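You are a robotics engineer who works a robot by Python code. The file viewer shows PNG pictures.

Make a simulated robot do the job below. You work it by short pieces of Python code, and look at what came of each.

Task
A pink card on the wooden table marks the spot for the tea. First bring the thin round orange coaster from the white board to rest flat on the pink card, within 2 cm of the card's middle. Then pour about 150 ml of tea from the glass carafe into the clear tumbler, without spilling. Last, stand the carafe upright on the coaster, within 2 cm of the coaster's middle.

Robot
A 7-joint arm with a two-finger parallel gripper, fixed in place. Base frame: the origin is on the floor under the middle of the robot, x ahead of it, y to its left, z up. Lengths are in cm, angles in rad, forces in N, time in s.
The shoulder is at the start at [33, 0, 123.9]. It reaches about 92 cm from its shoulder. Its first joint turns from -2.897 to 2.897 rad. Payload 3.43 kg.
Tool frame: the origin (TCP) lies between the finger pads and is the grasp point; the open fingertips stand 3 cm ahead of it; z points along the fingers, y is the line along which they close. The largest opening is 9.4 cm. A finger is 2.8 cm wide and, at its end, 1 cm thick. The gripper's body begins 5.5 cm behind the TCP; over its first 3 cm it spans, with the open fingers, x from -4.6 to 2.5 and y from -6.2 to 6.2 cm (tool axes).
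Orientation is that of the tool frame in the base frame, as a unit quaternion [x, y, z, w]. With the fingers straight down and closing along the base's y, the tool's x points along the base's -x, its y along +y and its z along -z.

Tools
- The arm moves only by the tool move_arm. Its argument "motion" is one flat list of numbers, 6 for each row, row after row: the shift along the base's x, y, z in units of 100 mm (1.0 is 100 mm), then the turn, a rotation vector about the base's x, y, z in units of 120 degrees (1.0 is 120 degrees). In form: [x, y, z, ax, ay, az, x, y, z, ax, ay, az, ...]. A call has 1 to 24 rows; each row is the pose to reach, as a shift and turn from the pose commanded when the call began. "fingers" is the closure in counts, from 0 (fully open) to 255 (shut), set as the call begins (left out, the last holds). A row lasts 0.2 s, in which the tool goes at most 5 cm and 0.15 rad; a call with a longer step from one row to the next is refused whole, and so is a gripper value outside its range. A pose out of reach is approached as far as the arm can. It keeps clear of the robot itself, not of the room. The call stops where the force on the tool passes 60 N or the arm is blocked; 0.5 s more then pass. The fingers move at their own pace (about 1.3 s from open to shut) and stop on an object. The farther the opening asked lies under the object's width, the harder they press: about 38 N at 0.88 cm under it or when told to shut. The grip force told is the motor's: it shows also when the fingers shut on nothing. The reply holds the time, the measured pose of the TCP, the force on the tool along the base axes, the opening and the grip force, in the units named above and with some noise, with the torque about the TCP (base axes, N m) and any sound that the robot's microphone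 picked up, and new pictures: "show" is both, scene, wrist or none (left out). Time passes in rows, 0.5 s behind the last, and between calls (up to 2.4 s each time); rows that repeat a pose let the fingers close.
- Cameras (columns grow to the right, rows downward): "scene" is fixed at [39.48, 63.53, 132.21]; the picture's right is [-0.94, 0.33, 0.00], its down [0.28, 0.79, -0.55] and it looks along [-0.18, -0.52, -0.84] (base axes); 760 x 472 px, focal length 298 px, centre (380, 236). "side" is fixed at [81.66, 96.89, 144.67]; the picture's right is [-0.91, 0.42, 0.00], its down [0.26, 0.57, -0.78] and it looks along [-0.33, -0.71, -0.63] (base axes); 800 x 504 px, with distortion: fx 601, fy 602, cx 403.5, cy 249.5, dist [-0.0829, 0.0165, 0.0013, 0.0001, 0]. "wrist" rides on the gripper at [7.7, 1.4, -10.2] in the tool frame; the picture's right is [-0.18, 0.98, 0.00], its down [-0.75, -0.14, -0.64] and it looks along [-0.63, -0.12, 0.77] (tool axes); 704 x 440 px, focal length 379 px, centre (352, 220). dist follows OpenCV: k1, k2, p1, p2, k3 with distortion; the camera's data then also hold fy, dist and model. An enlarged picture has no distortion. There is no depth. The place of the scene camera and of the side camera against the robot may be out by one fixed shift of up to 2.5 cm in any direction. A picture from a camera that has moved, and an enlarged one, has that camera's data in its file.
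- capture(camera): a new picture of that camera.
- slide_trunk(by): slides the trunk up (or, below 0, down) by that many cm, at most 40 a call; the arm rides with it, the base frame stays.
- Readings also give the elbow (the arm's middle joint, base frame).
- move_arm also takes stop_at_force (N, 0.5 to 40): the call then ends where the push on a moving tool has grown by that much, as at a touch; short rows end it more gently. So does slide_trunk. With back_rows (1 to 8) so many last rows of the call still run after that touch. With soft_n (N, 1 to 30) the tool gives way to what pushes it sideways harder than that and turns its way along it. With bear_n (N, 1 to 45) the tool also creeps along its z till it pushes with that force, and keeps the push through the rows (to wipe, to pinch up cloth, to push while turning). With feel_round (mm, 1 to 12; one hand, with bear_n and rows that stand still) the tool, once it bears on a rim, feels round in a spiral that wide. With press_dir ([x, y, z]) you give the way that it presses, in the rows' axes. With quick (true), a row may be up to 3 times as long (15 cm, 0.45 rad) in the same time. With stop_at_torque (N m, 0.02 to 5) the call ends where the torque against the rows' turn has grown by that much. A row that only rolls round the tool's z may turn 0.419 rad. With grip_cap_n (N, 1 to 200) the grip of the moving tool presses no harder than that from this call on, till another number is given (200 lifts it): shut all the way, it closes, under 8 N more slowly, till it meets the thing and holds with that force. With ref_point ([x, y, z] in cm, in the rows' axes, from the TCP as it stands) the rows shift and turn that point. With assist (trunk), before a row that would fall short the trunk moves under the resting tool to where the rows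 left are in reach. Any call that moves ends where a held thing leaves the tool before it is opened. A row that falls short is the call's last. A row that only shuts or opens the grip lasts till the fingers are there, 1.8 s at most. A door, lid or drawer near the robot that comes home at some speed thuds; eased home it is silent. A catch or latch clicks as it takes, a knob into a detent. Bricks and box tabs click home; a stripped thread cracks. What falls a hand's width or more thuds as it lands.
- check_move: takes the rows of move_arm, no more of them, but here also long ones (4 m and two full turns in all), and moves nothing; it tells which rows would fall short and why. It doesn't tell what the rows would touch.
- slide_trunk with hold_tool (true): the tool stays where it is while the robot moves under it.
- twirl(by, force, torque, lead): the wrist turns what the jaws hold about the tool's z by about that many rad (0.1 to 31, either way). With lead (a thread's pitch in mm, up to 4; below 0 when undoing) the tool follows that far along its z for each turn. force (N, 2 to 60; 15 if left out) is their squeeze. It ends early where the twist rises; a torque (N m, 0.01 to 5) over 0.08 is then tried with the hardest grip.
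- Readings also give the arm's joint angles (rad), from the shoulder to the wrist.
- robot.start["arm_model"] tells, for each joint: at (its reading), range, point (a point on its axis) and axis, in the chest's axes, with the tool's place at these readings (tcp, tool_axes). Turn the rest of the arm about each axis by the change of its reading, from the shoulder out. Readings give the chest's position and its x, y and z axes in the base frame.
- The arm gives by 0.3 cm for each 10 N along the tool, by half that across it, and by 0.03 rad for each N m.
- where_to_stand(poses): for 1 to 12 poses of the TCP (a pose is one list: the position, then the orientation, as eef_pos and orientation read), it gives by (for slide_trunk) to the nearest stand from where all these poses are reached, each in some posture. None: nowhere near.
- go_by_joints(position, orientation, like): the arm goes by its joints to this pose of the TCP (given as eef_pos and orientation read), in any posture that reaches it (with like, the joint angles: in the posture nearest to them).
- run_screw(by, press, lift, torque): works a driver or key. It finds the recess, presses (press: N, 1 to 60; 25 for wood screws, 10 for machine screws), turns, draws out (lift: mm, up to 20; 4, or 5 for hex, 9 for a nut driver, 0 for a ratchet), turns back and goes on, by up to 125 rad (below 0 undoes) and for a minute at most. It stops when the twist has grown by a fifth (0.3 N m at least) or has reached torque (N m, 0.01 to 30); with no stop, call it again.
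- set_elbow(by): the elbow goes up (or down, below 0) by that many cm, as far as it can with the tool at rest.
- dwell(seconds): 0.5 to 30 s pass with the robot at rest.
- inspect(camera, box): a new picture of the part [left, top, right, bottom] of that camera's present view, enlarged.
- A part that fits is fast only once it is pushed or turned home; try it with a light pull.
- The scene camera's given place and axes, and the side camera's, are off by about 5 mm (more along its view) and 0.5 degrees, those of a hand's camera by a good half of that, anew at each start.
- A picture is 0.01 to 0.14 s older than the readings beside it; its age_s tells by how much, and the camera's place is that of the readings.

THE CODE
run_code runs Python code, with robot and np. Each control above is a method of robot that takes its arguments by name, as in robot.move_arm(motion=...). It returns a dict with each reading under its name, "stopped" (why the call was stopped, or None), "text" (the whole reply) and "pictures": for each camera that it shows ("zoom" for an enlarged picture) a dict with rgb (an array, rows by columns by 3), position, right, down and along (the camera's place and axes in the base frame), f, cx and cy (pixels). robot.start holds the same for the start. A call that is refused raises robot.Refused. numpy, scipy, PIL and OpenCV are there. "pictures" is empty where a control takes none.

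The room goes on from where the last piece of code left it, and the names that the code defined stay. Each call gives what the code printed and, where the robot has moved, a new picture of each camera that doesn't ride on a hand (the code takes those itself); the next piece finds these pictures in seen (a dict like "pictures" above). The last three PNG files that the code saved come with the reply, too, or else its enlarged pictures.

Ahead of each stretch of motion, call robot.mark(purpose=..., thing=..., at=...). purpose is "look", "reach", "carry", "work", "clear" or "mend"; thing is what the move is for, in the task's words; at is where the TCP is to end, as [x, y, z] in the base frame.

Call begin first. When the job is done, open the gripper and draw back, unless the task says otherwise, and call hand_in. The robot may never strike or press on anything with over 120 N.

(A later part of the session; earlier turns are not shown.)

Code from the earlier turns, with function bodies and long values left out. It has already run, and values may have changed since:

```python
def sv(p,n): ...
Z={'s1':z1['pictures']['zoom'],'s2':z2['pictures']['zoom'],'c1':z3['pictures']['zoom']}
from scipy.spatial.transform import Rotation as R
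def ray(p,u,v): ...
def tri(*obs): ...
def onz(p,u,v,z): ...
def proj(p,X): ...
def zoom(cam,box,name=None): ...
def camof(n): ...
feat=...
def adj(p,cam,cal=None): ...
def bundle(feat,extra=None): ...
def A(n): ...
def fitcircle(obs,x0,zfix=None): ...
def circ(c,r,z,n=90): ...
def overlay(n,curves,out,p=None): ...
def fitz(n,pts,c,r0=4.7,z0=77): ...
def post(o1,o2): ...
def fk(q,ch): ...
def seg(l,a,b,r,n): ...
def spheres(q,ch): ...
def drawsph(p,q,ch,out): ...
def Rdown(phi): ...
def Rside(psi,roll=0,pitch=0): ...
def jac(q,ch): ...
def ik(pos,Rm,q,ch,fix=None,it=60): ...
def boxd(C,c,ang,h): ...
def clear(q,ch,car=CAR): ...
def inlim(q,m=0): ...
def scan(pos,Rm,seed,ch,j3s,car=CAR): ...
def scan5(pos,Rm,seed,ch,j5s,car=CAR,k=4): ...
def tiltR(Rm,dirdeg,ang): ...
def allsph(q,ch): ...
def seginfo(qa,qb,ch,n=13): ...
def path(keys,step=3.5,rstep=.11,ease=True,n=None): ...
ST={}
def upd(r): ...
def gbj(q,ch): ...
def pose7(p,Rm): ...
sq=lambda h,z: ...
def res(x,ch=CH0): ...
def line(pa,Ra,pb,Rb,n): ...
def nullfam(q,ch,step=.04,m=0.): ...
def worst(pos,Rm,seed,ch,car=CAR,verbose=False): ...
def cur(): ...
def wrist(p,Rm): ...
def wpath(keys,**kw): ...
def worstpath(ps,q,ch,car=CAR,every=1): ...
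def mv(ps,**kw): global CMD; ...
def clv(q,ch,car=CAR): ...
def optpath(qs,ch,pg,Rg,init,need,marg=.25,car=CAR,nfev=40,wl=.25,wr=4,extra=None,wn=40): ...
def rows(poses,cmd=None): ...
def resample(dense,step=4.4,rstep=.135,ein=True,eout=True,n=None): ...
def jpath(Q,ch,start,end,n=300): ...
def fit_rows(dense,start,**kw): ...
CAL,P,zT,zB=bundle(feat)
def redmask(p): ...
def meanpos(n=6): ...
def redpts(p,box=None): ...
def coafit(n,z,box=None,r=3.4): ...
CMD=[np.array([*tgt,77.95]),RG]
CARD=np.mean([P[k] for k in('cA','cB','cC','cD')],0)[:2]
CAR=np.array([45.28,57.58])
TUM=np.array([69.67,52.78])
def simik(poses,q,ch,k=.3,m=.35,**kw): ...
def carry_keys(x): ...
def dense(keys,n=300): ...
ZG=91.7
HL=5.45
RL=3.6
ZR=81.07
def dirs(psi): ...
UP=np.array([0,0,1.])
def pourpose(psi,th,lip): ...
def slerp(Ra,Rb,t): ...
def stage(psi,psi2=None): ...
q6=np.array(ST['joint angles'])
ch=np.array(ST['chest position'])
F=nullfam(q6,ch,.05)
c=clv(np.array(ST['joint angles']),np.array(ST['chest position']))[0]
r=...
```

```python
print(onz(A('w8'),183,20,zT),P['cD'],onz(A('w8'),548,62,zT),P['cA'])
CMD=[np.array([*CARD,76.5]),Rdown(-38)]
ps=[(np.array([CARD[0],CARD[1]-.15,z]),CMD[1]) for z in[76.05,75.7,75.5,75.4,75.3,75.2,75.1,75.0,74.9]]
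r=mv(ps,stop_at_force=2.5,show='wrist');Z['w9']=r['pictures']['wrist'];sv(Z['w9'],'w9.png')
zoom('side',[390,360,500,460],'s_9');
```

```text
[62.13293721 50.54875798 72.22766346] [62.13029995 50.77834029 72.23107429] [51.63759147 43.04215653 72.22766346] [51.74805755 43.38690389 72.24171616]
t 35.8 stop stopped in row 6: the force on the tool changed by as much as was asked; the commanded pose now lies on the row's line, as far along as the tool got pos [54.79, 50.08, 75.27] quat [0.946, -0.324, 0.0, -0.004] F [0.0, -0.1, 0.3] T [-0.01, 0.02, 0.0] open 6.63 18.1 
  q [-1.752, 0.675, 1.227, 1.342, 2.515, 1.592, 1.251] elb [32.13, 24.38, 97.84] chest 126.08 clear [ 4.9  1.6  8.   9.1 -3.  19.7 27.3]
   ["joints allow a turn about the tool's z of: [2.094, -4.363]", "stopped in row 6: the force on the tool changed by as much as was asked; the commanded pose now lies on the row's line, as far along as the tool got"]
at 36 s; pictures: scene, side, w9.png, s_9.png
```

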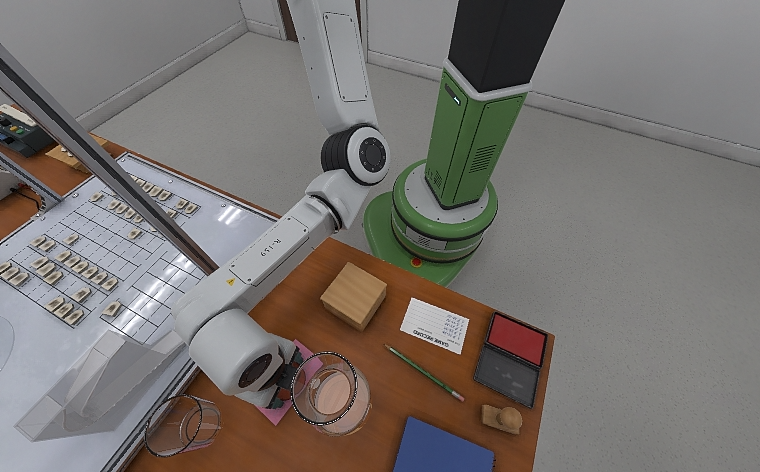

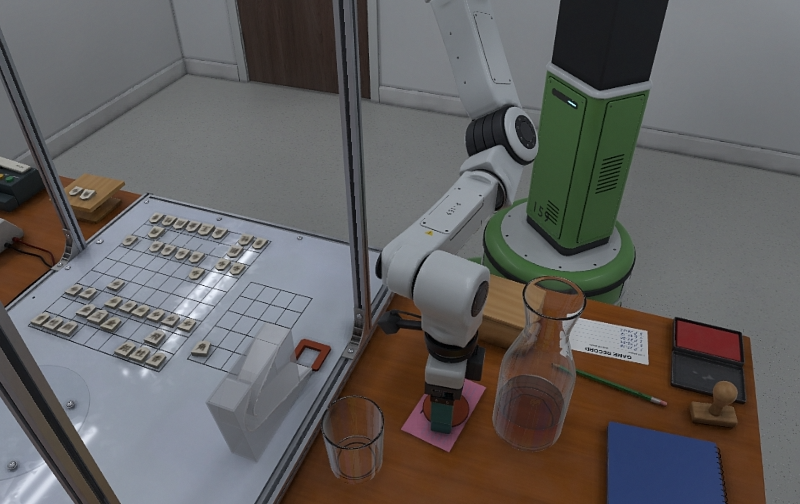

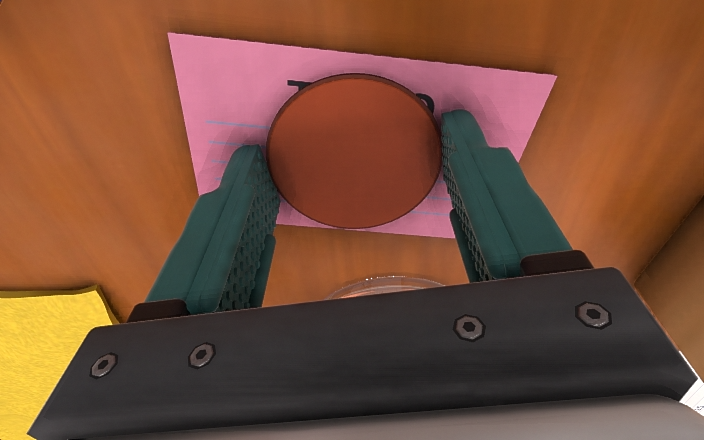

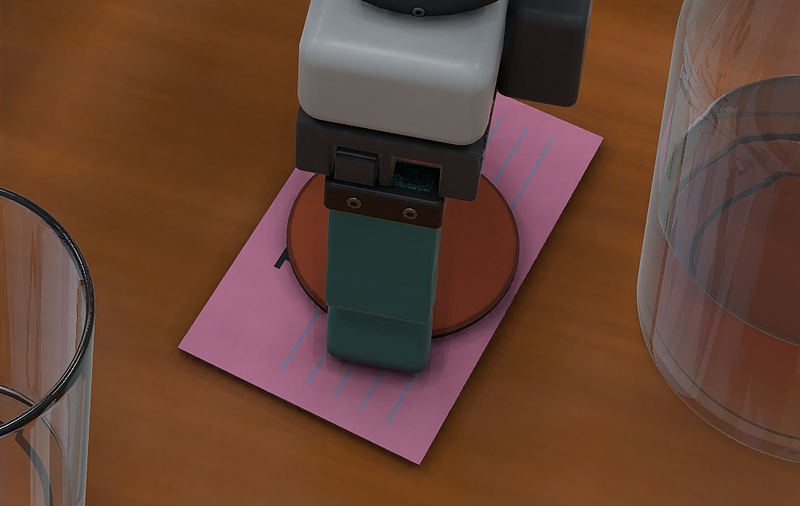

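```python
robot.mark(purpose='clear',thing='orange coaster',at=[54.7,50.0,79])
CMD=[np.array([CARD[0],CARD[1]-.15,75.27]),Rdown(-38)]
r=mv([(CMD[0]+[0,0,.04],CMD[1])],fingers=0,show='wrist');Z['w10']=r['pictures']['wrist'];sv(Z['w10'],'w10.png')
print('coaster',coafit('w10',72.5,[240,20,480,300]))
PSI=36;d,u=dirs(PSI);c3=np.array([*CAR,ZG]);Rp=Rside(PSI);Rd=CMD[1]
k1=[(CMD[0],Rd),([54.6,49.6,79],Rd),([51.8,47,84.5],slerp(Rd,Rp,.13)),([45.7,44.7,88.5],slerp(Rd,Rp,.45)),(c3-11.3*d+3*u-[0,0,.7],slerp(Rd,Rp,.85)),(c3-8.5*d,Rp)]
ps=resample(dense(k1),step=3.2,rstep=.13);print(len(ps))
q7=np.array(ST['joint angles']);ch=np.array(ST['chest position']);q,o=simik(ps,q7,ch)
print(robot.check_move(motion=rows(ps))['text'])
```

```text
t 36.8 stop None pos [54.68, 49.9, 75.37] quat [0.946, -0.324, 0.0, -0.004] F [-0.3, -0.5, -1.1] T [-0.08, -0.01, 0.0] open 9.37 0.0 
  q [-1.754, 0.674, 1.229, 1.347, 2.517, 1.595, 1.251] elb [32.13, 24.38, 97.84] chest 126.08 clear [ 4.9  1.7  8.   9.  -2.9 19.7 27.3]
   ["joints allow a turn about the tool's z of: [2.094, -4.363]"]
coaster (array([54.68, 49.96]), np.float64(0.019), 70)
19
[[54.74 49.94 76.38 -1.76  0.68  1.22  1.37  2.51  1.63  1.25  0.    4.95  1.73  7.85  9.1  -1.92 19.65 27.18]
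 [54.65 49.67 78.66 -1.78  0.68  1.22  1.45  2.5   1.69  1.23  0.    4.86  2.43  7.6   9.26  0.35 19.54 26.91]
 [53.84 48.79 81.47 -1.85  0.66  1.2   1.58  2.49  1.76  1.2   0.01  5.12  3.03  6.63 11.02  3.01 19.22 26.37]
 [52.51 47.59 83.62 -1.95  0.59  1.17  1.72  2.47  1.79  1.17  0.01  5.98  2.81  5.73 13.87  4.88 18.66 25.76]
 [51.24 46.56 85.15 -2.04  0.53  1.15  1.83  2.45  1.79  1.15  0.01  6.32  3.12  5.33 16.61  6.19 17.9  25.27]
 [50.04 45.71 86.38 -2.12  0.47  1.13  1.92  2.42  1.78  1.14  0.    7.21  3.75  5.38 19.22  7.26 17.01 24.88]
 [48.89 45.11 87.3  -2.2   0.41  1.1   1.98  2.38  1.76  1.14  0.    8.56  3.42  5.61 20.7   8.08 15.54 24.6 ]
 [47.72 44.77 87.91 -2.27  0.35  1.08  2.02  2.34  1.74  1.15  0.   10.27  3.27  5.85 21.59  8.66 14.58 24.43]
 [46.45 44.68 88.31 -2.34  0.29  1.04  2.05  2.29  1.71  1.16  0.   12.11  2.74  6.04 22.24  9.09 14.06 24.36]
 [45.   44.74 88.67 -2.4   0.24  1.    2.06  2.24  1.68  1.18  0.   12.91  2.29  6.32 23.08  9.55 13.86 24.36]
 [43.41 44.92 89.07 -2.45  0.2   0.95  2.06  2.17  1.65  1.2   0.   13.92  2.14  6.77 24.1   9.44 13.87 24.42]
 [41.82 45.25 89.49 -2.49  0.16  0.9   2.06  2.09  1.61  1.2   0.   15.03  2.39  7.37 25.14  9.25 13.93 24.53]
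 [40.36 45.76 89.92 -2.52  0.14  0.85  2.04  2.01  1.57  1.21  0.   16.17  2.91  8.07 26.13  9.14 14.   24.68]
 [39.13 46.5  90.33 -2.54  0.13  0.81  2.01  1.93  1.52  1.2   0.   17.27  3.54  8.82 26.98  9.09 14.06 24.87]
 [38.26 47.52 90.73 -2.55  0.12  0.77  1.97  1.86  1.46  1.2   0.   18.28  4.05  9.61 27.63  9.06 14.09 25.09]
 [37.86 48.86 91.08 -2.54  0.12  0.75  1.93  1.79  1.37  1.19  0.   19.17  4.26  9.84 28.    9.07 14.09 25.33]
 [37.96 50.54 91.39 -2.51  0.13  0.74  1.88  1.73  1.26  1.18  0.   20.01  4.11  9.56 28.15  9.11 14.05 25.59]
 [38.25 51.92 91.6  -2.49  0.13  0.73  1.84  1.68  1.17  1.17  0.   20.7   3.98  9.38 28.25  9.15 14.   25.8 ]
 [38.4  52.58 91.7  -2.48  0.14  0.73  1.82  1.65  1.12  1.18  0.   21.07  3.81  9.3  28.33  9.05 13.97 25.89]]
every row is in reach
at 37 s; pictures: scene, side, w10.png
```

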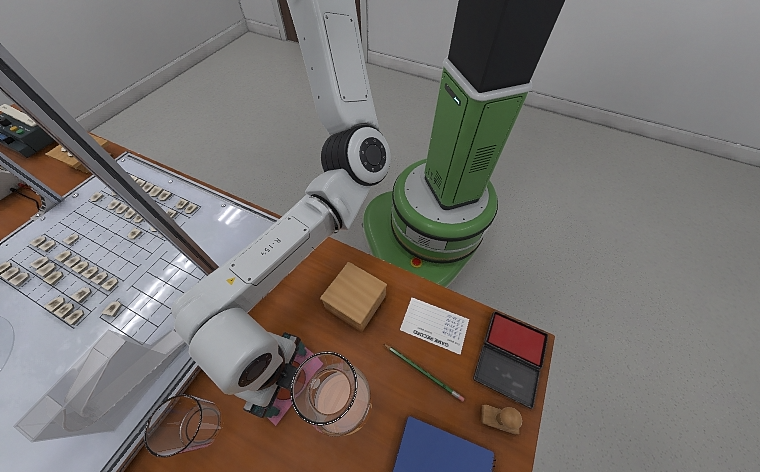

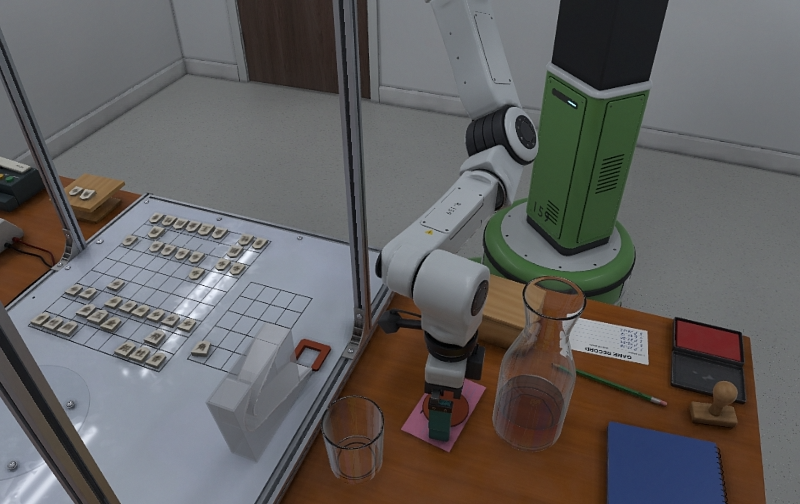

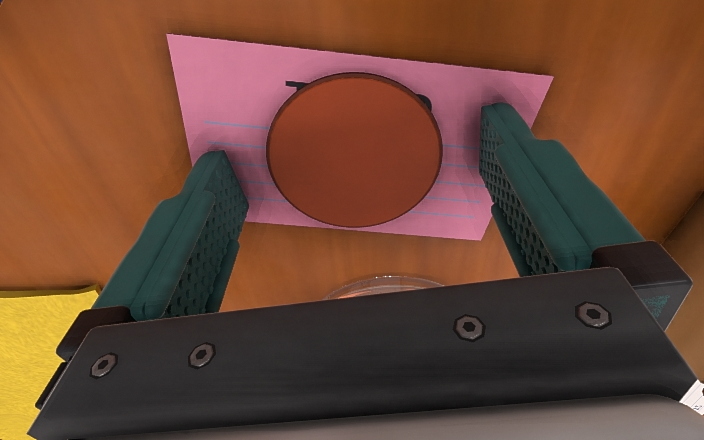

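```python
k1=[(CMD[0],Rd),([54.6,49.6,79],Rd),([51.6,46.5,84.7],slerp(Rd,Rp,.13)),([45.2,43.2,89.2],slerp(Rd,Rp,.45)),(c3-12*d+3*u-[0,0,.4],slerp(Rd,Rp,.85)),(c3-8.5*d,Rp)]
ps=resample(dense(k1),step=3.2,rstep=.13);q,o=simik(ps,q7,ch,show=False);print(len(ps),q.round(2),o[:,11].round(1),o[:,12].round(1),o[:,13].round(1))
assert o[2:,12].min()>2.8 and o[:,11].min()>4.5
robot.mark(purpose='reach',thing='glass carafe',at=c3.round(1).tolist())
r=mv(ps,show='wrist');Z['w11']=r['pictures']['wrist'];sv(Z['w11'],'w11.png')
prof=[(72.5,4.9),(77.4,4.7),(84,4.88),(87,4.0),(91.7,2.8),(97.14,3.7)]
overlay('w11',[circ(CAR,r_,z,200) for z,r_ in prof],'o1.png')
zoom('side',[440,250,680,402],'s_11');
```

```text
19 [-2.48  0.14  0.73  1.82  1.65  1.12  1.18] [ 5.   4.9  5.   5.7  5.9  6.8  8.2  9.9 11.9 12.7 13.9 15.1 16.4 17.5 18.6 19.4 20.1 20.7 21.1] [1.7 2.4 3.1 3.1 3.7 4.3 4.3 4.4 4.1 3.9 3.7 3.9 4.3 4.7 5.  4.9 4.4 4.1 3.8] [ 7.9  7.6  6.6  5.5  5.1  5.3  5.7  6.2  6.5  6.9  7.4  8.   8.6  9.3 10.  10.1  9.7  9.4  9.3]
t 41.1 stop None pos [38.32, 52.8, 91.69] quat [0.673, 0.22, 0.672, -0.218] F [-0.5, -0.5, -0.1] T [0.0, -0.02, 0.0] open 9.37 0.1 
  q [-2.431, 0.138, 0.679, 1.822, 1.656, 1.129, 1.171] elb [28.66, 7.01, 89.85] chest 126.08 clear [21.2  3.7  9.4 28.4  9.1 14.1 25.9]
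   ["joints allow a turn about the tool's z of: [1.745, -4.014]"]
at 41 s; pictures: scene, side, w11.png, o1.png, s_11.png
```

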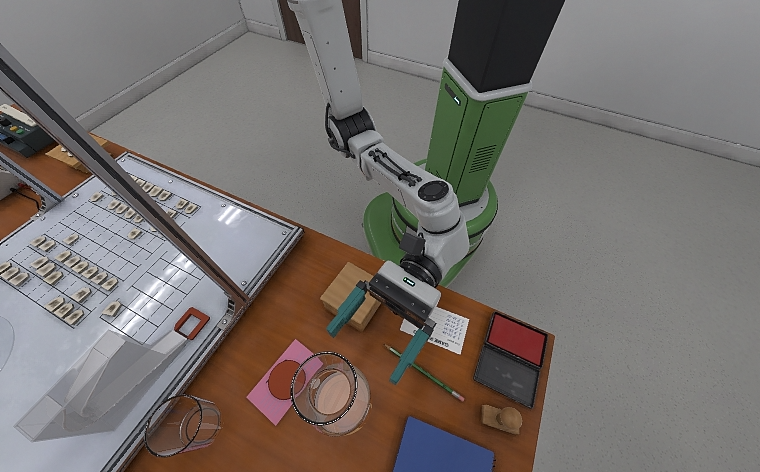

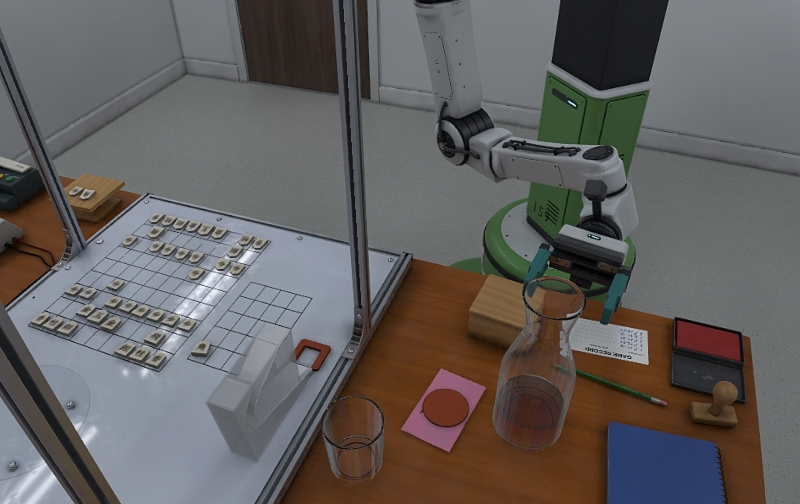

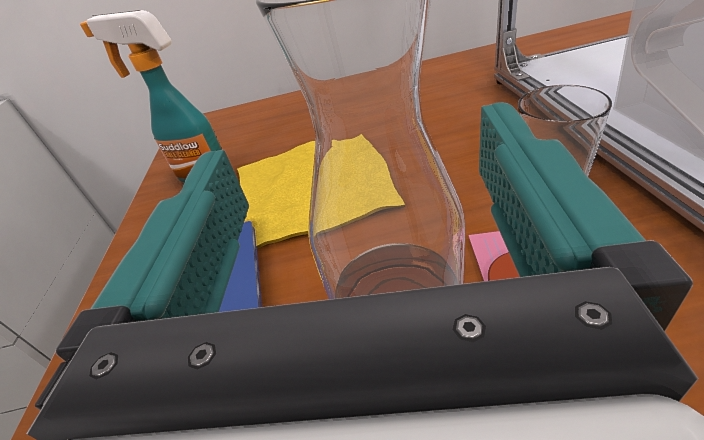

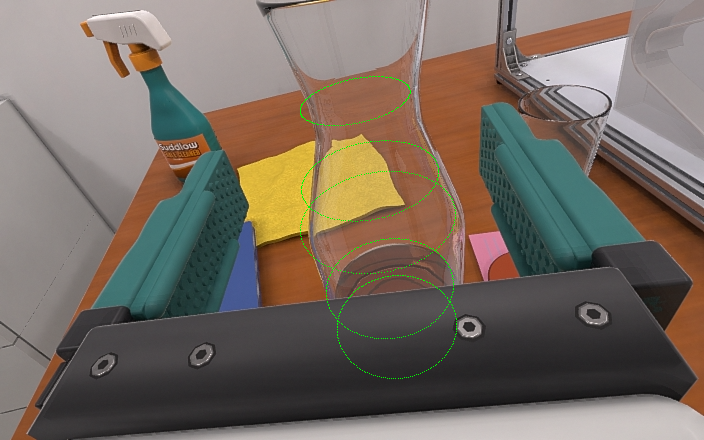

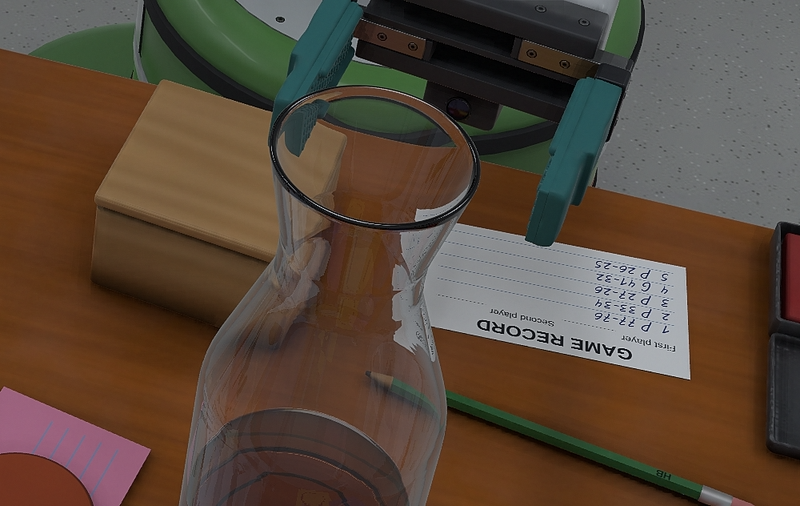

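```python
zoom('wrist',[220,0,540,200],'w_neck');zoom('wrist',[480,60,640,160],'w_tum')
print('spray base',onz(A('w11'),200,195,zT),'cloth',onz(A('w11'),405,205,zT),onz(A('w11'),258,245,zT),onz(A('w11'),362,137,zT),'post3',onz(A('w11'),508,75,75))
feat['cA'][1]+=[('w8',548,62),('w10',554,76),('w7',490,12)]
feat['cD'][1]+=[('w8',183,20),('w10',166,34)]
feat['cC'][1]+=[('w7',248,126),('w11',469,234)]
feat['cB'][1]+=[('w10',482,240)]
CAL0=CAL
CAL,P,zT,zB=bundle(feat);print(CAL)
for k in('cA','cB','cC','cD'): print(k,P[k].round(2),[np.round(proj(A(n),P[k])[0]-[u_,v_],1).tolist() for n,u_,v_ in feat[k][1]])
```

```text
spray base [49.9447611  92.13277095 72.22766346] cloth [59.17303875 64.67239362 72.22766346] [46.56520325 76.24452471 72.22766346] [70.85663299 78.8247928  72.22766346] post3 [89.94375807 64.0532114  75.        ]
Traceback (most recent call last):
  File "code55", line 4, in <module>
    feat['cA'][1]+=[('w8',548,62),('w10',554,76),('w7',490,12)]
    ~~~~~~~~~~^^^
TypeError: 'tuple' object does not support item assignment
at 41 s; pictures: w_neck.png, w_tum.png
```

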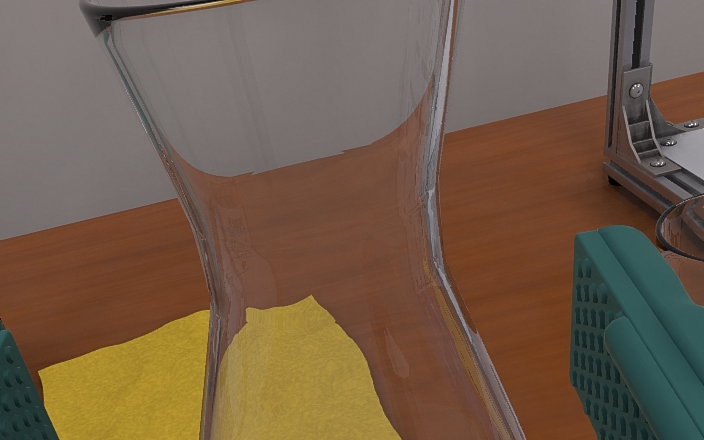

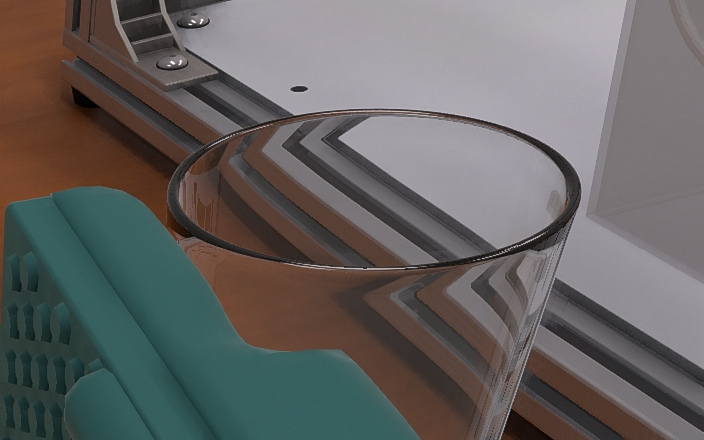

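```python
feat['cA'][1].extend([('w8',548,62),('w10',554,76),('w7',490,12)])
feat['cD'][1].extend([('w8',183,20),('w10',166,34)])
feat['cC'][1].extend([('w7',248,126),('w11',469,234)])
feat['cB'][1].extend([('w10',482,240)])
CAL0=CAL
CAL,P,zT,zB=bundle(feat);print(CAL)
for k in('cA','cB','cC','cD'): print(k,P[k].round(2),[np.round(proj(A(n),P[k])[0]-[u_,v_],1).tolist() for n,u_,v_ in feat[k][1]])
tumobs=[('s_tum',[(175,195),(320,75),(439,178),(295,301),(221,107),(400,270)]),('c_tum',[(162,310),(370,77),(473,190),(260,416),(230,148),(400,352)])]
print('tum',fitcircle(tumobs,[70,52,81,3.5]),fitcircle(tumobs+[('w_tum',[(166,200),(380,109),(581,190),(370,270),(250,127),(500,255)])],[70,52,81,3.5]))
cr_=fitcircle([('s_car',[(361,72),(430,27),(525,92),(455,139)]),('c_car',[(238,258),(390,89),(514,220),(360,392)])],[45,58,97,3.5]);print('car',cr_)
cb=fitcircle([('s_car',[(287,410),(380,478),(320,458),(440,463)])],[45,58,72,4.5],zfix=72.5);print(cb)
Lp=[(97,38),(125,95),(150,142),(178,198),(195,245),(208,290),(208,330),(204,390),(200,435)];Rq=[(463,5),(452,70),(444,140),(439,200),(441,250),(452,285),(478,338),(505,395),(525,435)]
zs=np.arange(86,97.1,.5);C_=cr_[0][:2]
a=np.min([[np.linalg.norm(onz(A('w_neck'),u_,v_,z)[:2]-C_) for z in zs] for u_,v_ in Lp],0)
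# tangent points: closest approach of each silhouette ray to the axis
for nm,pp in(('L',Lp),('R',Rq)):
    out=[]
    for u_,v_ in pp:
        o_,d_=ray(A('w_neck'),u_,v_);t=((C_-o_[:2])@d_[:2])/(d_[:2]@d_[:2]);X=o_+t*d_;out.append((X[2].round(1),np.linalg.norm(X[:2]-C_).round(2)))
    print(nm,np.array(out).T)
```

```text
cost 28.43717268094382 shift [ 1.02 -0.48  0.88] T 72.22 B 74.97 sd [0.11 0.11 0.06 0.03 0.11]
{'s': (array([ 0.94066415, -0.73735781,  0.44238677]), array([ 0.00182326, -0.00183519, -0.00257031])), 'c': (array([ 1.19074537, -0.26390464,  1.40792764]), array([ 0.0000785 , -0.00057275,  0.00607782])), 'w': (array([0.02491072, 0.05396306, 0.34152585]), array([ 0.00067128,  0.00027247, -0.00247212]))}
cA [51.74 43.25 72.22] [[-0.3, 0.4], [-0.3, -1.0], [-0.4, -0.6], [-0.1, 0.6], [-0.8, -0.9], [-0.5, 1.3], [1.4, -0.6], [-0.8, -0.9], [-0.5, 1.3], [1.4, -0.6]]
cB [47.34 49.38 72.23] [[-0.6, 0.1], [-0.5, -0.9], [-0.4, 0.3]]
cC [57.61 56.8  72.23] [[-0.2, 0.1], [0.3, -0.2], [-0.0, 0.3], [0.7, -1.2], [-1.5, -0.6]]
cD [62.07 50.65 72.23] [[-0.2, 0.7], [0.0, 0.6], [0.2, -0.2], [-0.1, -0.1], [-0.8, -0.6], [1.3, 0.2]]
tum (array([69.58, 52.63, 81.01,  4.02]), np.float64(0.05)) (array([69.6 , 52.59, 80.96,  4.01]), np.float64(0.057))
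car (array([45.25, 57.37, 97.  ,  3.69]), np.float64(0.063))
(array([45.39, 57.37, 73.01,  4.93]), np.float64(0.051))
L [[96.1  95.   94.   92.8  91.7  90.5  89.6  88.   86.8 ]
 [ 3.35  3.14  2.92  2.67  2.58  2.56  2.81  3.31  3.74]]
R [[95.4  94.2  92.9  91.6  90.5  89.6  88.1  86.5  85.3 ]
 [ 3.64  3.37  3.13  2.95  2.92  3.11  3.65  4.25  4.73]]
at 41 s; pictures: none, as the robot has not moved
```

```python
CAR=np.array([45.4,57.2]);ZG=91.4;TUM=np.array([69.6,52.6]);ZR=80.98;CARD=np.mean([P[k] for k in('cA','cB','cC','cD')],0)[:2];HL=97.0-ZG
c3=np.array([*CAR,ZG]);off=np.array([.05,-.15,0])
p0=CMD[0];ps=[(p0+(c3+off-p0)*f,Rp) for f in(.12,.36,.62,.84,.96,1)]
robot.mark(purpose='reach',thing='glass carafe',at=c3.round(1).tolist())
r=mv(ps,show='wrist');Z['w12']=r['pictures']['wrist'];sv(Z['w12'],'w12.png')
zoom('side',[470,250,650,364],'s_12');zoom('scene',[250,320,410,420],'c_12');
```

```text
t 42.5 stop None pos [45.33, 57.17, 91.36] quat [0.673, 0.222, 0.671, -0.219] F [-0.3, 0.0, 1.1] T [0.0, 0.0, 0.01] open 9.37 0.1 
  q [-2.239, 0.241, 0.731, 1.707, 1.676, 0.88, 1.157] elb [28.04, 10.34, 90.6] chest 126.08 clear [20.3  0.7  9.2 24.3  9.7 14.6 26.4]
   ["joints allow a turn about the tool's z of: [1.745, -4.014]"]
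at 43 s; pictures: scene, side, w12.png, s_12.png, c_12.png
```

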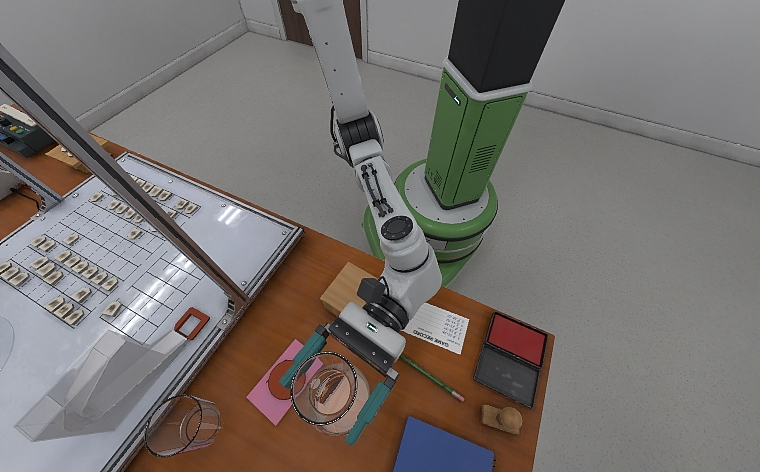

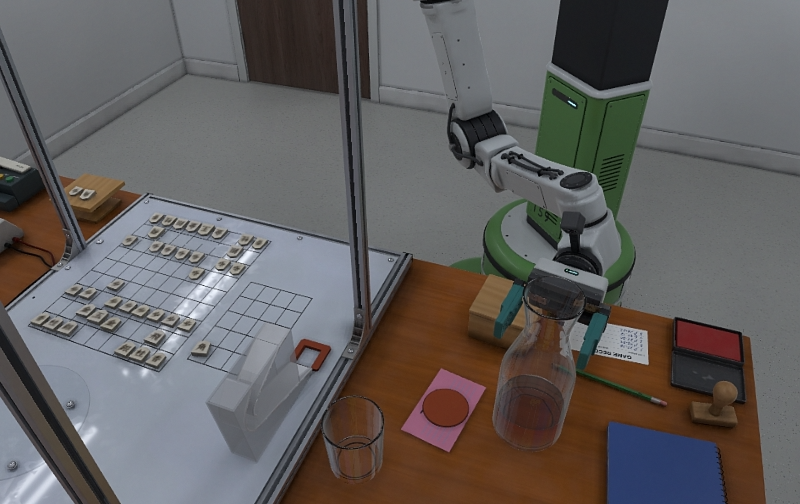

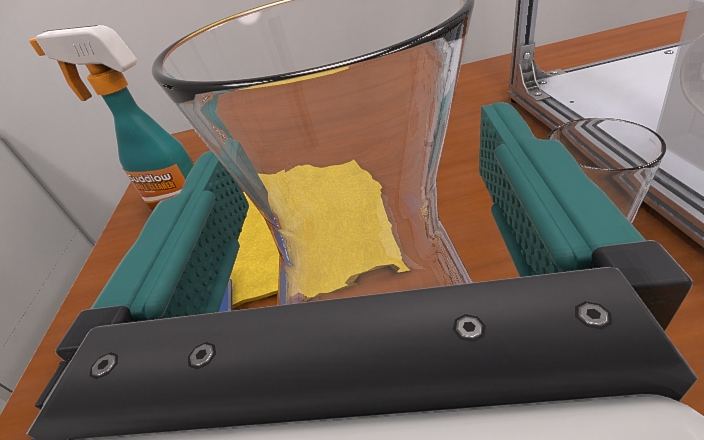

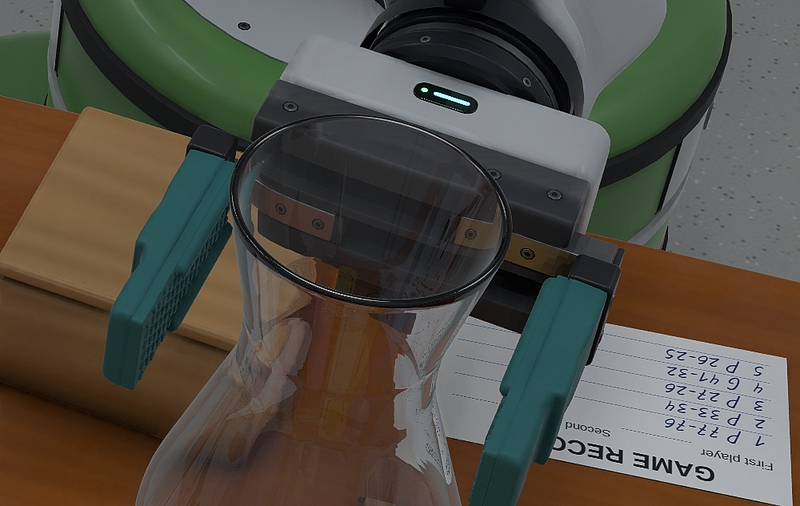

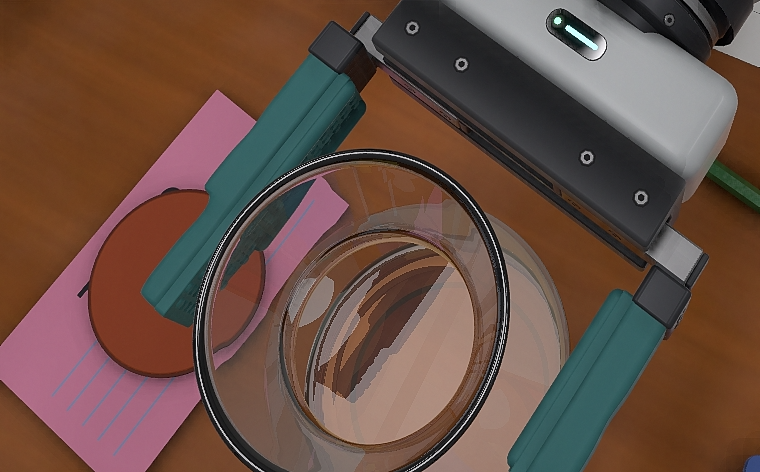

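```python
r=mv([CMD],fingers=255,show='wrist');Z['w13']=r['pictures']['wrist'];sv(Z['w13'],'w13.png')
zoom('side',[440,265,640,465],'s_13')
print('level',fitz('s_body',[(420,348),(370,73),(208,210),(541,235),(300,315),(500,325),(260,105),(480,120)],np.array([45.3,57.37])))
print('inner bottom',fitz('s_body',[(385,436),(230,370),(300,420),(470,415)],np.array([45.3,57.37])))
print('tum inner bottom',fitz('s_tum',[(322,428),(320,243),(240,278),(260,410),(390,405),(388,262)],TUM,3.4,73))
pz=np.array([72.9,83.3,84,85,86,87,88,89,90,91,92,93,94,95,96,97.0]);pr=np.array([4.92,4.92,4.82,4.58,4.25,3.93,3.57,3.22,2.88,2.75,2.78,2.92,3.1,3.3,3.47,3.62])-.24
hz=np.linspace(72.9,97,500);hr=np.interp(hz,pz,pr);dz_=hz[1]-hz[0]
def vol(th):
    t=np.radians(th);low=hz*np.cos(t)-hr*np.sin(t)
    i=np.where(hz>86)[0];lev=low[i].max();j=i[np.argmax(low[i])]
    s=np.clip((lev-hz*np.cos(t))/np.sin(t)/hr,-1,1);a=hr**2*(np.pi/2+np.arcsin(s)+s*np.sqrt(1-s*s));return (a[:j+1].sum()*dz_).round(0),hz[j].round(1)
print('V0',np.pi*4.68**2*(77.2-72.9));print([(t,*map(float,vol(t))) for t in range(70,98,2)])
```

```text
t 44.0 stop None pos [45.43, 57.29, 91.34] quat [0.673, 0.223, 0.671, -0.219] F [-0.3, 1.7, 0.4] T [0.09, -0.02, -0.02] open 6.26 37.6 
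  q [-2.238, 0.241, 0.73, 1.707, 1.679, 0.878, 1.152] elb [28.04, 10.34, 90.6] chest 126.09 clear [20.4  0.8  9.2 24.3  9.7 14.6 26.4]
   ['mean force: [-0.48, 0.62, 0.11]', "joints allow a turn about the tool's z of: [1.745, -4.014]"]
level (array([77.31,  4.61]), np.float64(0.11))
inner bottom (array([73.2,  4.7]), np.float64(0.06))
tum inner bottom (array([73.02,  3.34]), np.float64(0.07))
V0 295.8762014247356
[(70, 841.0, 97.0), (72, 772.0, 97.0), (74, 692.0, 97.0), (76, 608.0, 97.0), (78, 521.0, 97.0), (80, 436.0, 97.0), (82, 372.0, 93.0), (84, 315.0, 92.0), (86, 261.0, 92.0), (88, 209.0, 92.0), (90, 163.0, 91.0), (92, 121.0, 91.0), (94, 84.0, 91.0), (96, 51.0, 91.0)]
at 44 s; pictures: scene, side, w13.png, s_13.png
```

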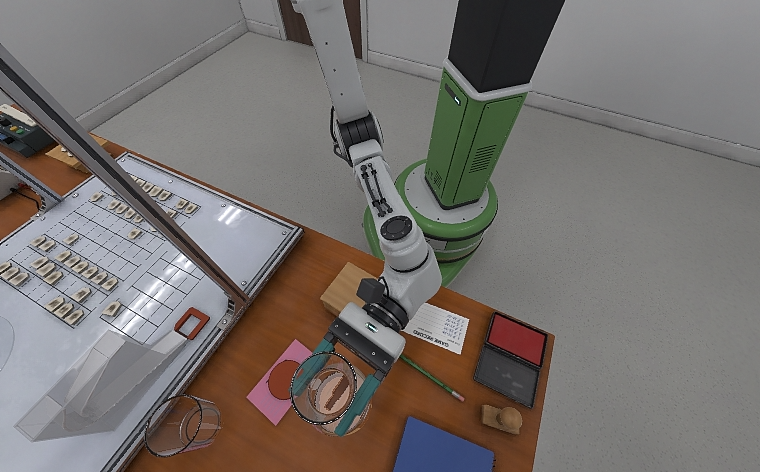

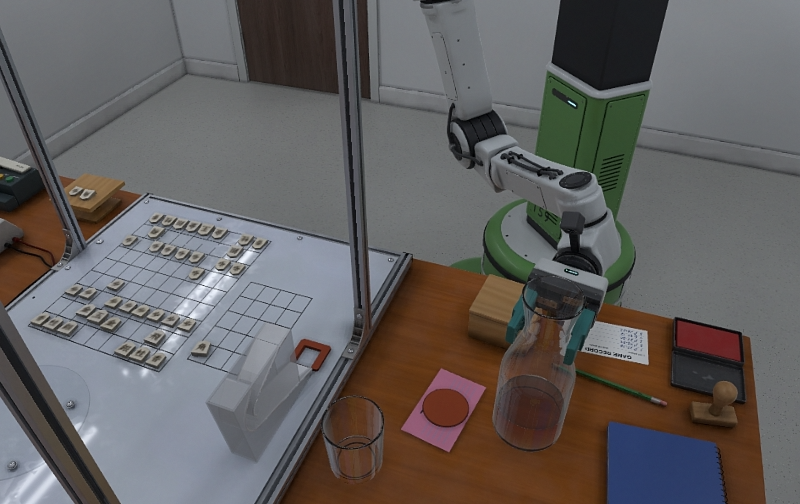

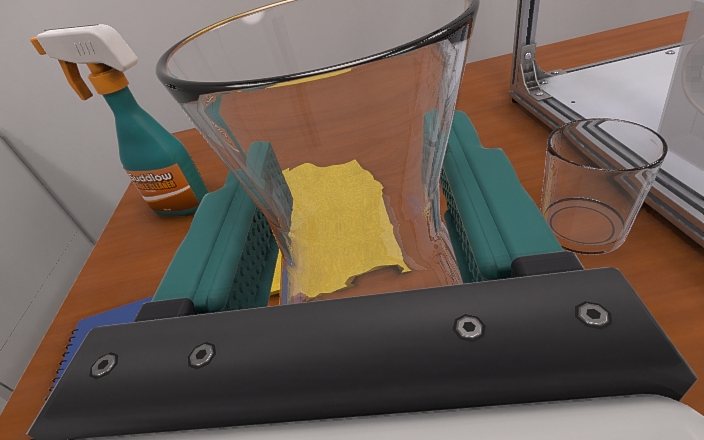

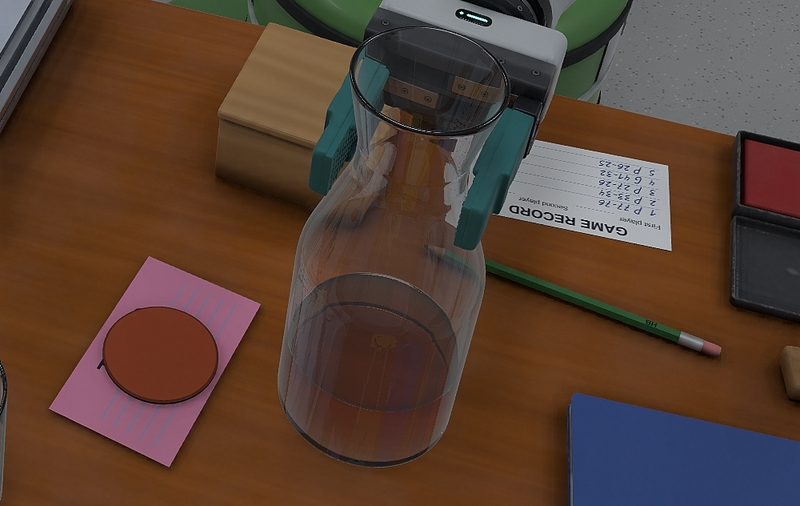

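```python
zoom('wrist',[200,100,520,300],'w_g');zoom('scene',[270,335,400,445],'c_g');zoom('side',[490,280,620,372],'s_g');
```

```text
at 44 s; pictures: w_g.png, c_g.png, s_g.png
```

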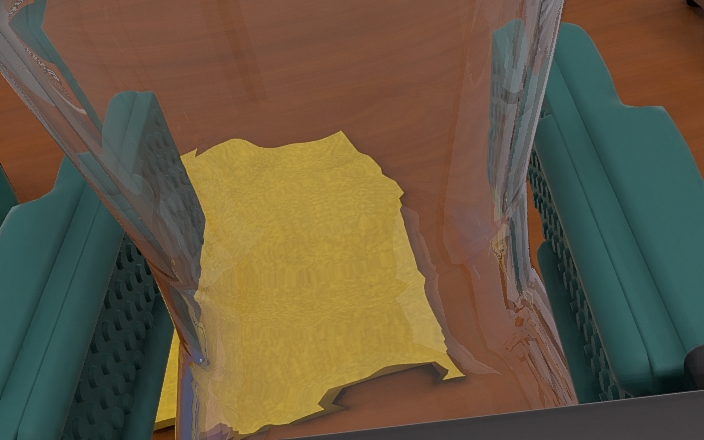

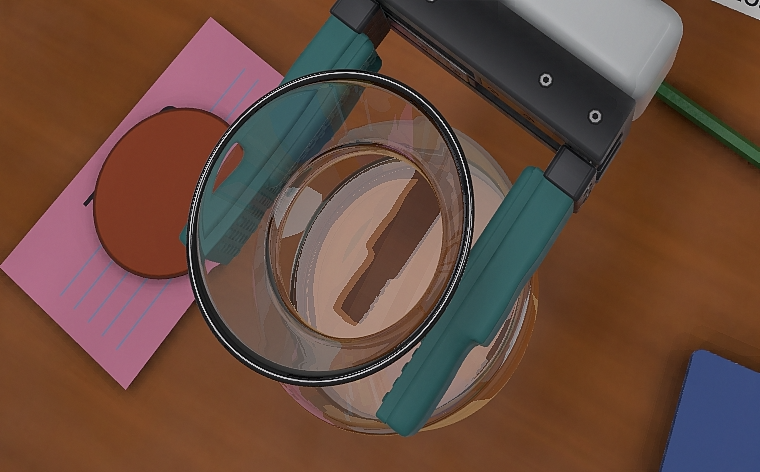

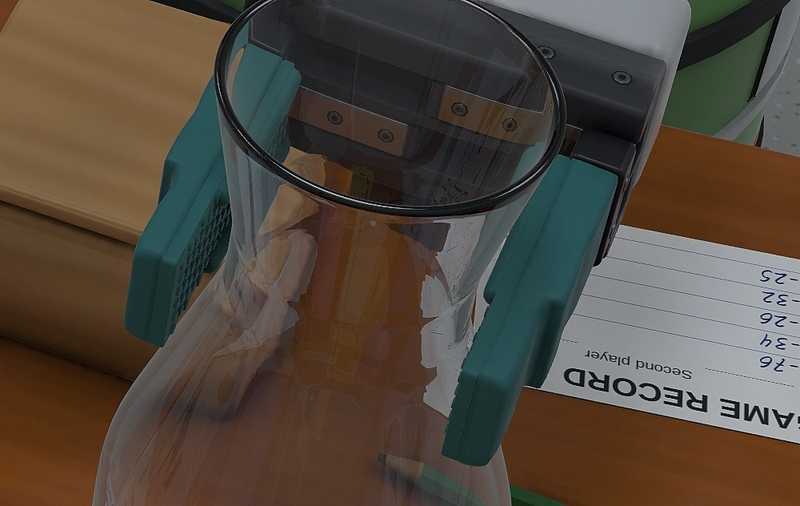

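```python
ST['car']=None
cpts=np.concatenate([np.c_[np.full(24,z-ZG),r_*np.cos(np.linspace(0,6.02,24)),r_*np.sin(np.linspace(0,6.02,24))] for z,r_ in zip(np.linspace(72.22,97,26),np.interp(np.linspace(72.22,97,26),np.r_[72,pz[1:]],np.r_[4.95,pr[1:]+.3]))])
hpts=np.array([[x,s*y,z] for s in(-1,1) for x in(-1.9,0,1.9) for y,z in((3.2,3),(4.2,3),(4.5,0),(5,-2),(5,-5))]+[[x,y,z] for x in(-4.6,2.5) for y in(-6.2,0,6.2) for z in(-5.5,-8.5)])
def tumd(X): return np.hypot(np.maximum(np.linalg.norm(X[:,:2]-TUM,axis=1)-4.05,0),np.maximum(X[:,2]-ZR,0)).min()
def carclear(p,Rm):
    X=p+cpts@Rm.T;H=p+hpts@Rm.T;return np.array([X[:,2].min()-72.22,tumd(X),tumd(H)])
T=np.array([*TUM,ZR])
LIP=lambda th:T-1.3*u+np.interp(th,[70,82,90],[4.2,2.6,2.3])*UP
k3=[(CMD[0],Rp),(CMD[0]+[.4,.1,2.2],Rp),([51,58,95.2],Rside(PSI,9)),([59,58.8,94.6],Rside(PSI,32)),([63.6,58.6,92.2],Rside(PSI,54)),pourpose(PSI,72,LIP(72))]
ps=resample(dense(k3),step=2.0,rstep=.085);print(len(ps))
q8=np.array(ST['joint angles']);ch=np.array(ST['chest position']);q,o=simik(ps,q8,ch,show=False,car=None)
print(np.c_[o[:,:12],o[:,13:15],[carclear(*p) for p in ps]].round(2))
pp=[pourpose(PSI,t,LIP(t)) for t in range(74,99,2)];q,o=simik(pp,q,ch,show=False,car=None)
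print(np.c_[o[:,:12],o[:,13:15],[carclear(*p) for p in pp]].round(2))
print(robot.check_move(motion=rows(ps[::2]+pp))['text'])
```

```text
19
[[45.49 57.07 92.09 -2.24  0.24  0.73  1.73  1.68  0.89  1.14  0.   20.21  9.71 24.3   0.69 15.49 17.92]
 [45.82 57.14 93.53 -2.24  0.25  0.74  1.76  1.72  0.88  1.08  0.   20.07 11.04 24.38  2.13 15.2  18.45]
 [47.32 57.41 94.72 -2.21  0.26  0.75  1.78  1.76  0.85  1.07  0.   19.43 12.37 23.64  3.15 14.17 17.99]
 [49.23 57.72 95.11 -2.17  0.27  0.77  1.78  1.79  0.8   1.09  0.   18.55 12.64 22.49  3.32 13.07 16.83]
 [51.19 58.03 95.2  -2.13  0.28  0.79  1.77  1.82  0.75  1.13  0.   17.75 12.45 21.33  3.25 11.95 15.55]
 [53.15 58.32 95.22 -2.09  0.3   0.81  1.76  1.85  0.69  1.18  0.   17.11 12.07 20.17  3.19 10.98 14.33]
 [55.05 58.57 95.16 -2.06  0.32  0.83  1.74  1.87  0.64  1.24  0.   16.18 11.75 19.02  3.17 10.22 13.21]
 [56.66 58.73 95.01 -2.03  0.33  0.84  1.72  1.9   0.6   1.3   0.   14.81 11.51 18.03  3.21  9.71 12.29]
 [58.01 58.8  94.8  -2.    0.34  0.86  1.7   1.91  0.56  1.37  0.   13.63 11.31 17.18  3.33  9.29 11.5 ]
 [59.22 58.8  94.55 -1.98  0.35  0.87  1.68  1.93  0.52  1.43  0.   12.56 11.09 16.41  3.54  8.97 10.8 ]
 [60.39 58.75 94.27 -1.96  0.36  0.89  1.67  1.94  0.49  1.5   0.   11.52 10.87 15.68  3.85  8.73 10.14]
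 [61.5  58.69 93.9  -1.94  0.37  0.91  1.65  1.95  0.46  1.57  0.   10.55 10.67 15.01  4.2   8.47  9.42]
 [62.49 58.63 93.35 -1.93  0.38  0.93  1.63  1.95  0.42  1.66  0.    9.74 10.46 14.45  4.5   8.24  8.5 ]
 [63.33 58.6  92.57 -1.92  0.39  0.95  1.6   1.93  0.38  1.76  0.    9.14 10.23 14.07  4.68  7.89  7.49]
 [63.98 58.61 91.47 -1.92  0.41  0.98  1.56  1.88  0.35  1.88  0.    8.88  9.98 12.53  4.66  7.42  6.38]
 [64.44 58.67 90.08 -1.92  0.43  1.01  1.52  1.79  0.31  2.05  0.    9.    9.29 11.12  4.45  6.74  5.14]
 [64.77 58.75 88.48 -1.92  0.45  1.03  1.46  1.64  0.28  2.27  0.    9.22  8.12 10.06  4.12  5.51  3.66]
 [64.97 58.82 87.21 -1.9   0.46  1.01  1.41  1.5   0.29  2.47  0.01  9.22  7.24  9.57  3.86  4.13  2.28]
 [65.05 58.86 86.61 -1.88  0.46  0.98  1.39  1.45  0.3   2.56  0.    9.23  6.84  9.45  3.75  3.43  1.65]]
[[65.09 58.81 86.56 -1.88  0.45  0.98  1.39  1.45  0.3   2.59  0.    9.15  6.81  9.36  4.3   3.27  1.55]
 [65.13 58.75 86.52 -1.88  0.45  0.97  1.39  1.45  0.3   2.63  0.    9.08  6.77  9.27  4.85  3.11  1.47]
 [65.18 58.69 86.47 -1.87  0.45  0.97  1.39  1.46  0.3   2.67  0.    9.01  6.73  9.18  5.42  2.95  1.4 ]
 [65.23 58.62 86.42 -1.87  0.45  0.97  1.39  1.46  0.3   2.7   0.    8.94  6.69  9.1   5.99  2.76  1.35]
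 [65.28 58.54 86.37 -1.87  0.44  0.96  1.39  1.47  0.31  2.74  0.    8.88  6.65  9.02  6.57  2.52  1.32]
 [65.34 58.46 86.5  -1.87  0.44  0.96  1.4   1.49  0.3   2.75  0.    8.81  6.75  8.94  7.35  2.45  1.4 ]
 [65.4  58.37 86.63 -1.87  0.44  0.96  1.41  1.51  0.3   2.77  0.    8.75  6.84  8.86  8.13  2.37  1.47]
 [65.47 58.28 86.76 -1.87  0.43  0.97  1.41  1.53  0.3   2.78  0.01  8.69  6.93  8.79  8.92  2.3   1.54]
 [65.54 58.18 86.88 -1.87  0.43  0.97  1.42  1.55  0.3   2.8   0.01  8.64  7.02  8.72  9.68  2.22  1.61]
 [65.62 58.08 87.07 -1.87  0.43  0.98  1.43  1.57  0.29  2.81  0.01  8.58  7.16  8.65 10.17  2.22  1.72]
 [65.7  57.97 87.26 -1.88  0.43  0.99  1.44  1.6   0.29  2.82  0.01  8.53  7.3   8.59 10.65  2.22  1.83]
 [65.78 57.85 87.45 -1.88  0.42  1.    1.45  1.62  0.28  2.83  0.01  8.48  7.44  8.53 10.98  2.22  1.95]
 [65.87 57.73 87.62 -1.89  0.42  1.01  1.46  1.64  0.27  2.83  0.01  8.2   7.57  8.47 10.98  2.22  2.06]]
every row is in reach
at 44 s; pictures: scene, side
```

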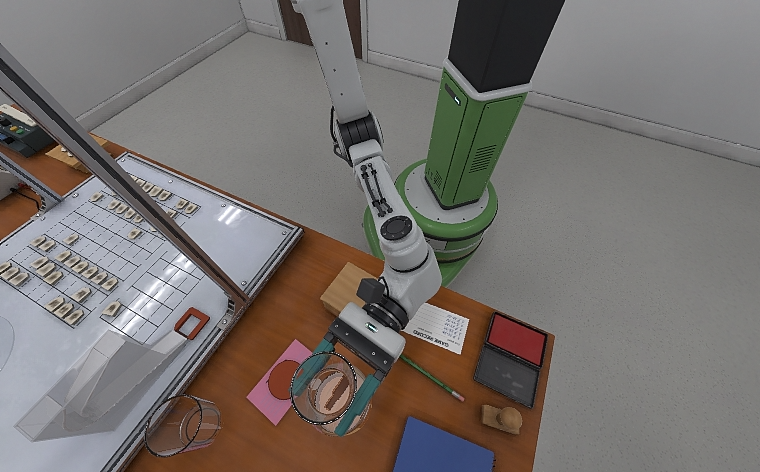

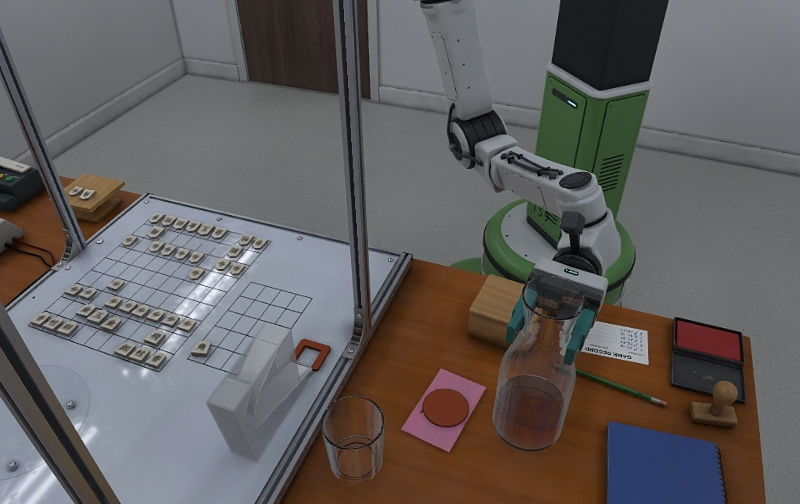

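```python
k3[-1]=pourpose(PSI,70,T-1.3*u+5*UP)
ps=resample(dense(k3),step=1.7,rstep=.075);print(len(ps),np.min([carclear(*p) for p in ps[3:]],0))
robot.mark(purpose='carry',thing='glass carafe',at=ps[-1][0].round(1).tolist())
r=mv(ps,show='wrist');Z['w14']=r['pictures']['wrist'];sv(Z['w14'],'w14.png')
r=upd(robot.dwell(seconds=1.5));print(r['text'])
zoom('side',[300,330,580,504],'s_14');zoom('scene',[110,340,330,472],'c_14');
```

```text
21 [3.17503501 4.38396853 2.51560095]
t 49.1 stop None pos [64.82, 59.03, 87.25] quat [0.678, -0.196, 0.435, -0.56] F [0.3, -0.2, -8.7] T [-0.74, -0.54, -0.02] open 6.07 31.4 
  q [-1.88, 0.452, 0.974, 1.412, 1.508, 0.302, 2.438] elb [30.49, 18.18, 93.67] chest 126.03 clear [ 9.5 88.8  7.4  9.8  6.2 19.3 27.7]
   ["joints allow a turn about the tool's z of: [0.524, -6.283]"]
t 50.6 stop None pos [64.82, 59.02, 87.25] quat [0.678, -0.196, 0.435, -0.56] F [-0.5, -0.5, -7.7] T [-0.73, -0.5, -0.04] open 6.07 31.2 
  q [-1.88, 0.452, 0.974, 1.412, 1.508, 0.302, 2.438] elb [30.49, 18.18, 93.67] chest 126.03 clear [ 9.5 88.8  7.4  9.8  6.2 19.3 27.7]
time_s: 50.6
eef_pos: [64.82, 59.02, 87.25]
orientation: [0.678, -0.196, 0.435, -0.56]
contact_force: [-0.5, -0.5, -7.7]
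mean force: [0.07, 0.14, -8.04]
wrist_torque: [-0.73, -0.5, -0.04]
opening: 6.07
finger_force: 31.2
joint angles: [-1.88, 0.452, 0.974, 1.412, 1.508, 0.302, 2.438]
elbow: [30.49, 18.18, 93.67]
trunk travel left (down, up): [-45.6, 15.4]
chest position: [33.09, 0.02, 126.03]
chest axes: [[1.0, 0.0, -0.0003], [0.0, 1.0, -0.0003], [0.0003, 0.0003, 1.0]]
stops so far: 1
at 51 s; pictures: scene, side, w14.png, s_14.png, c_14.png
```

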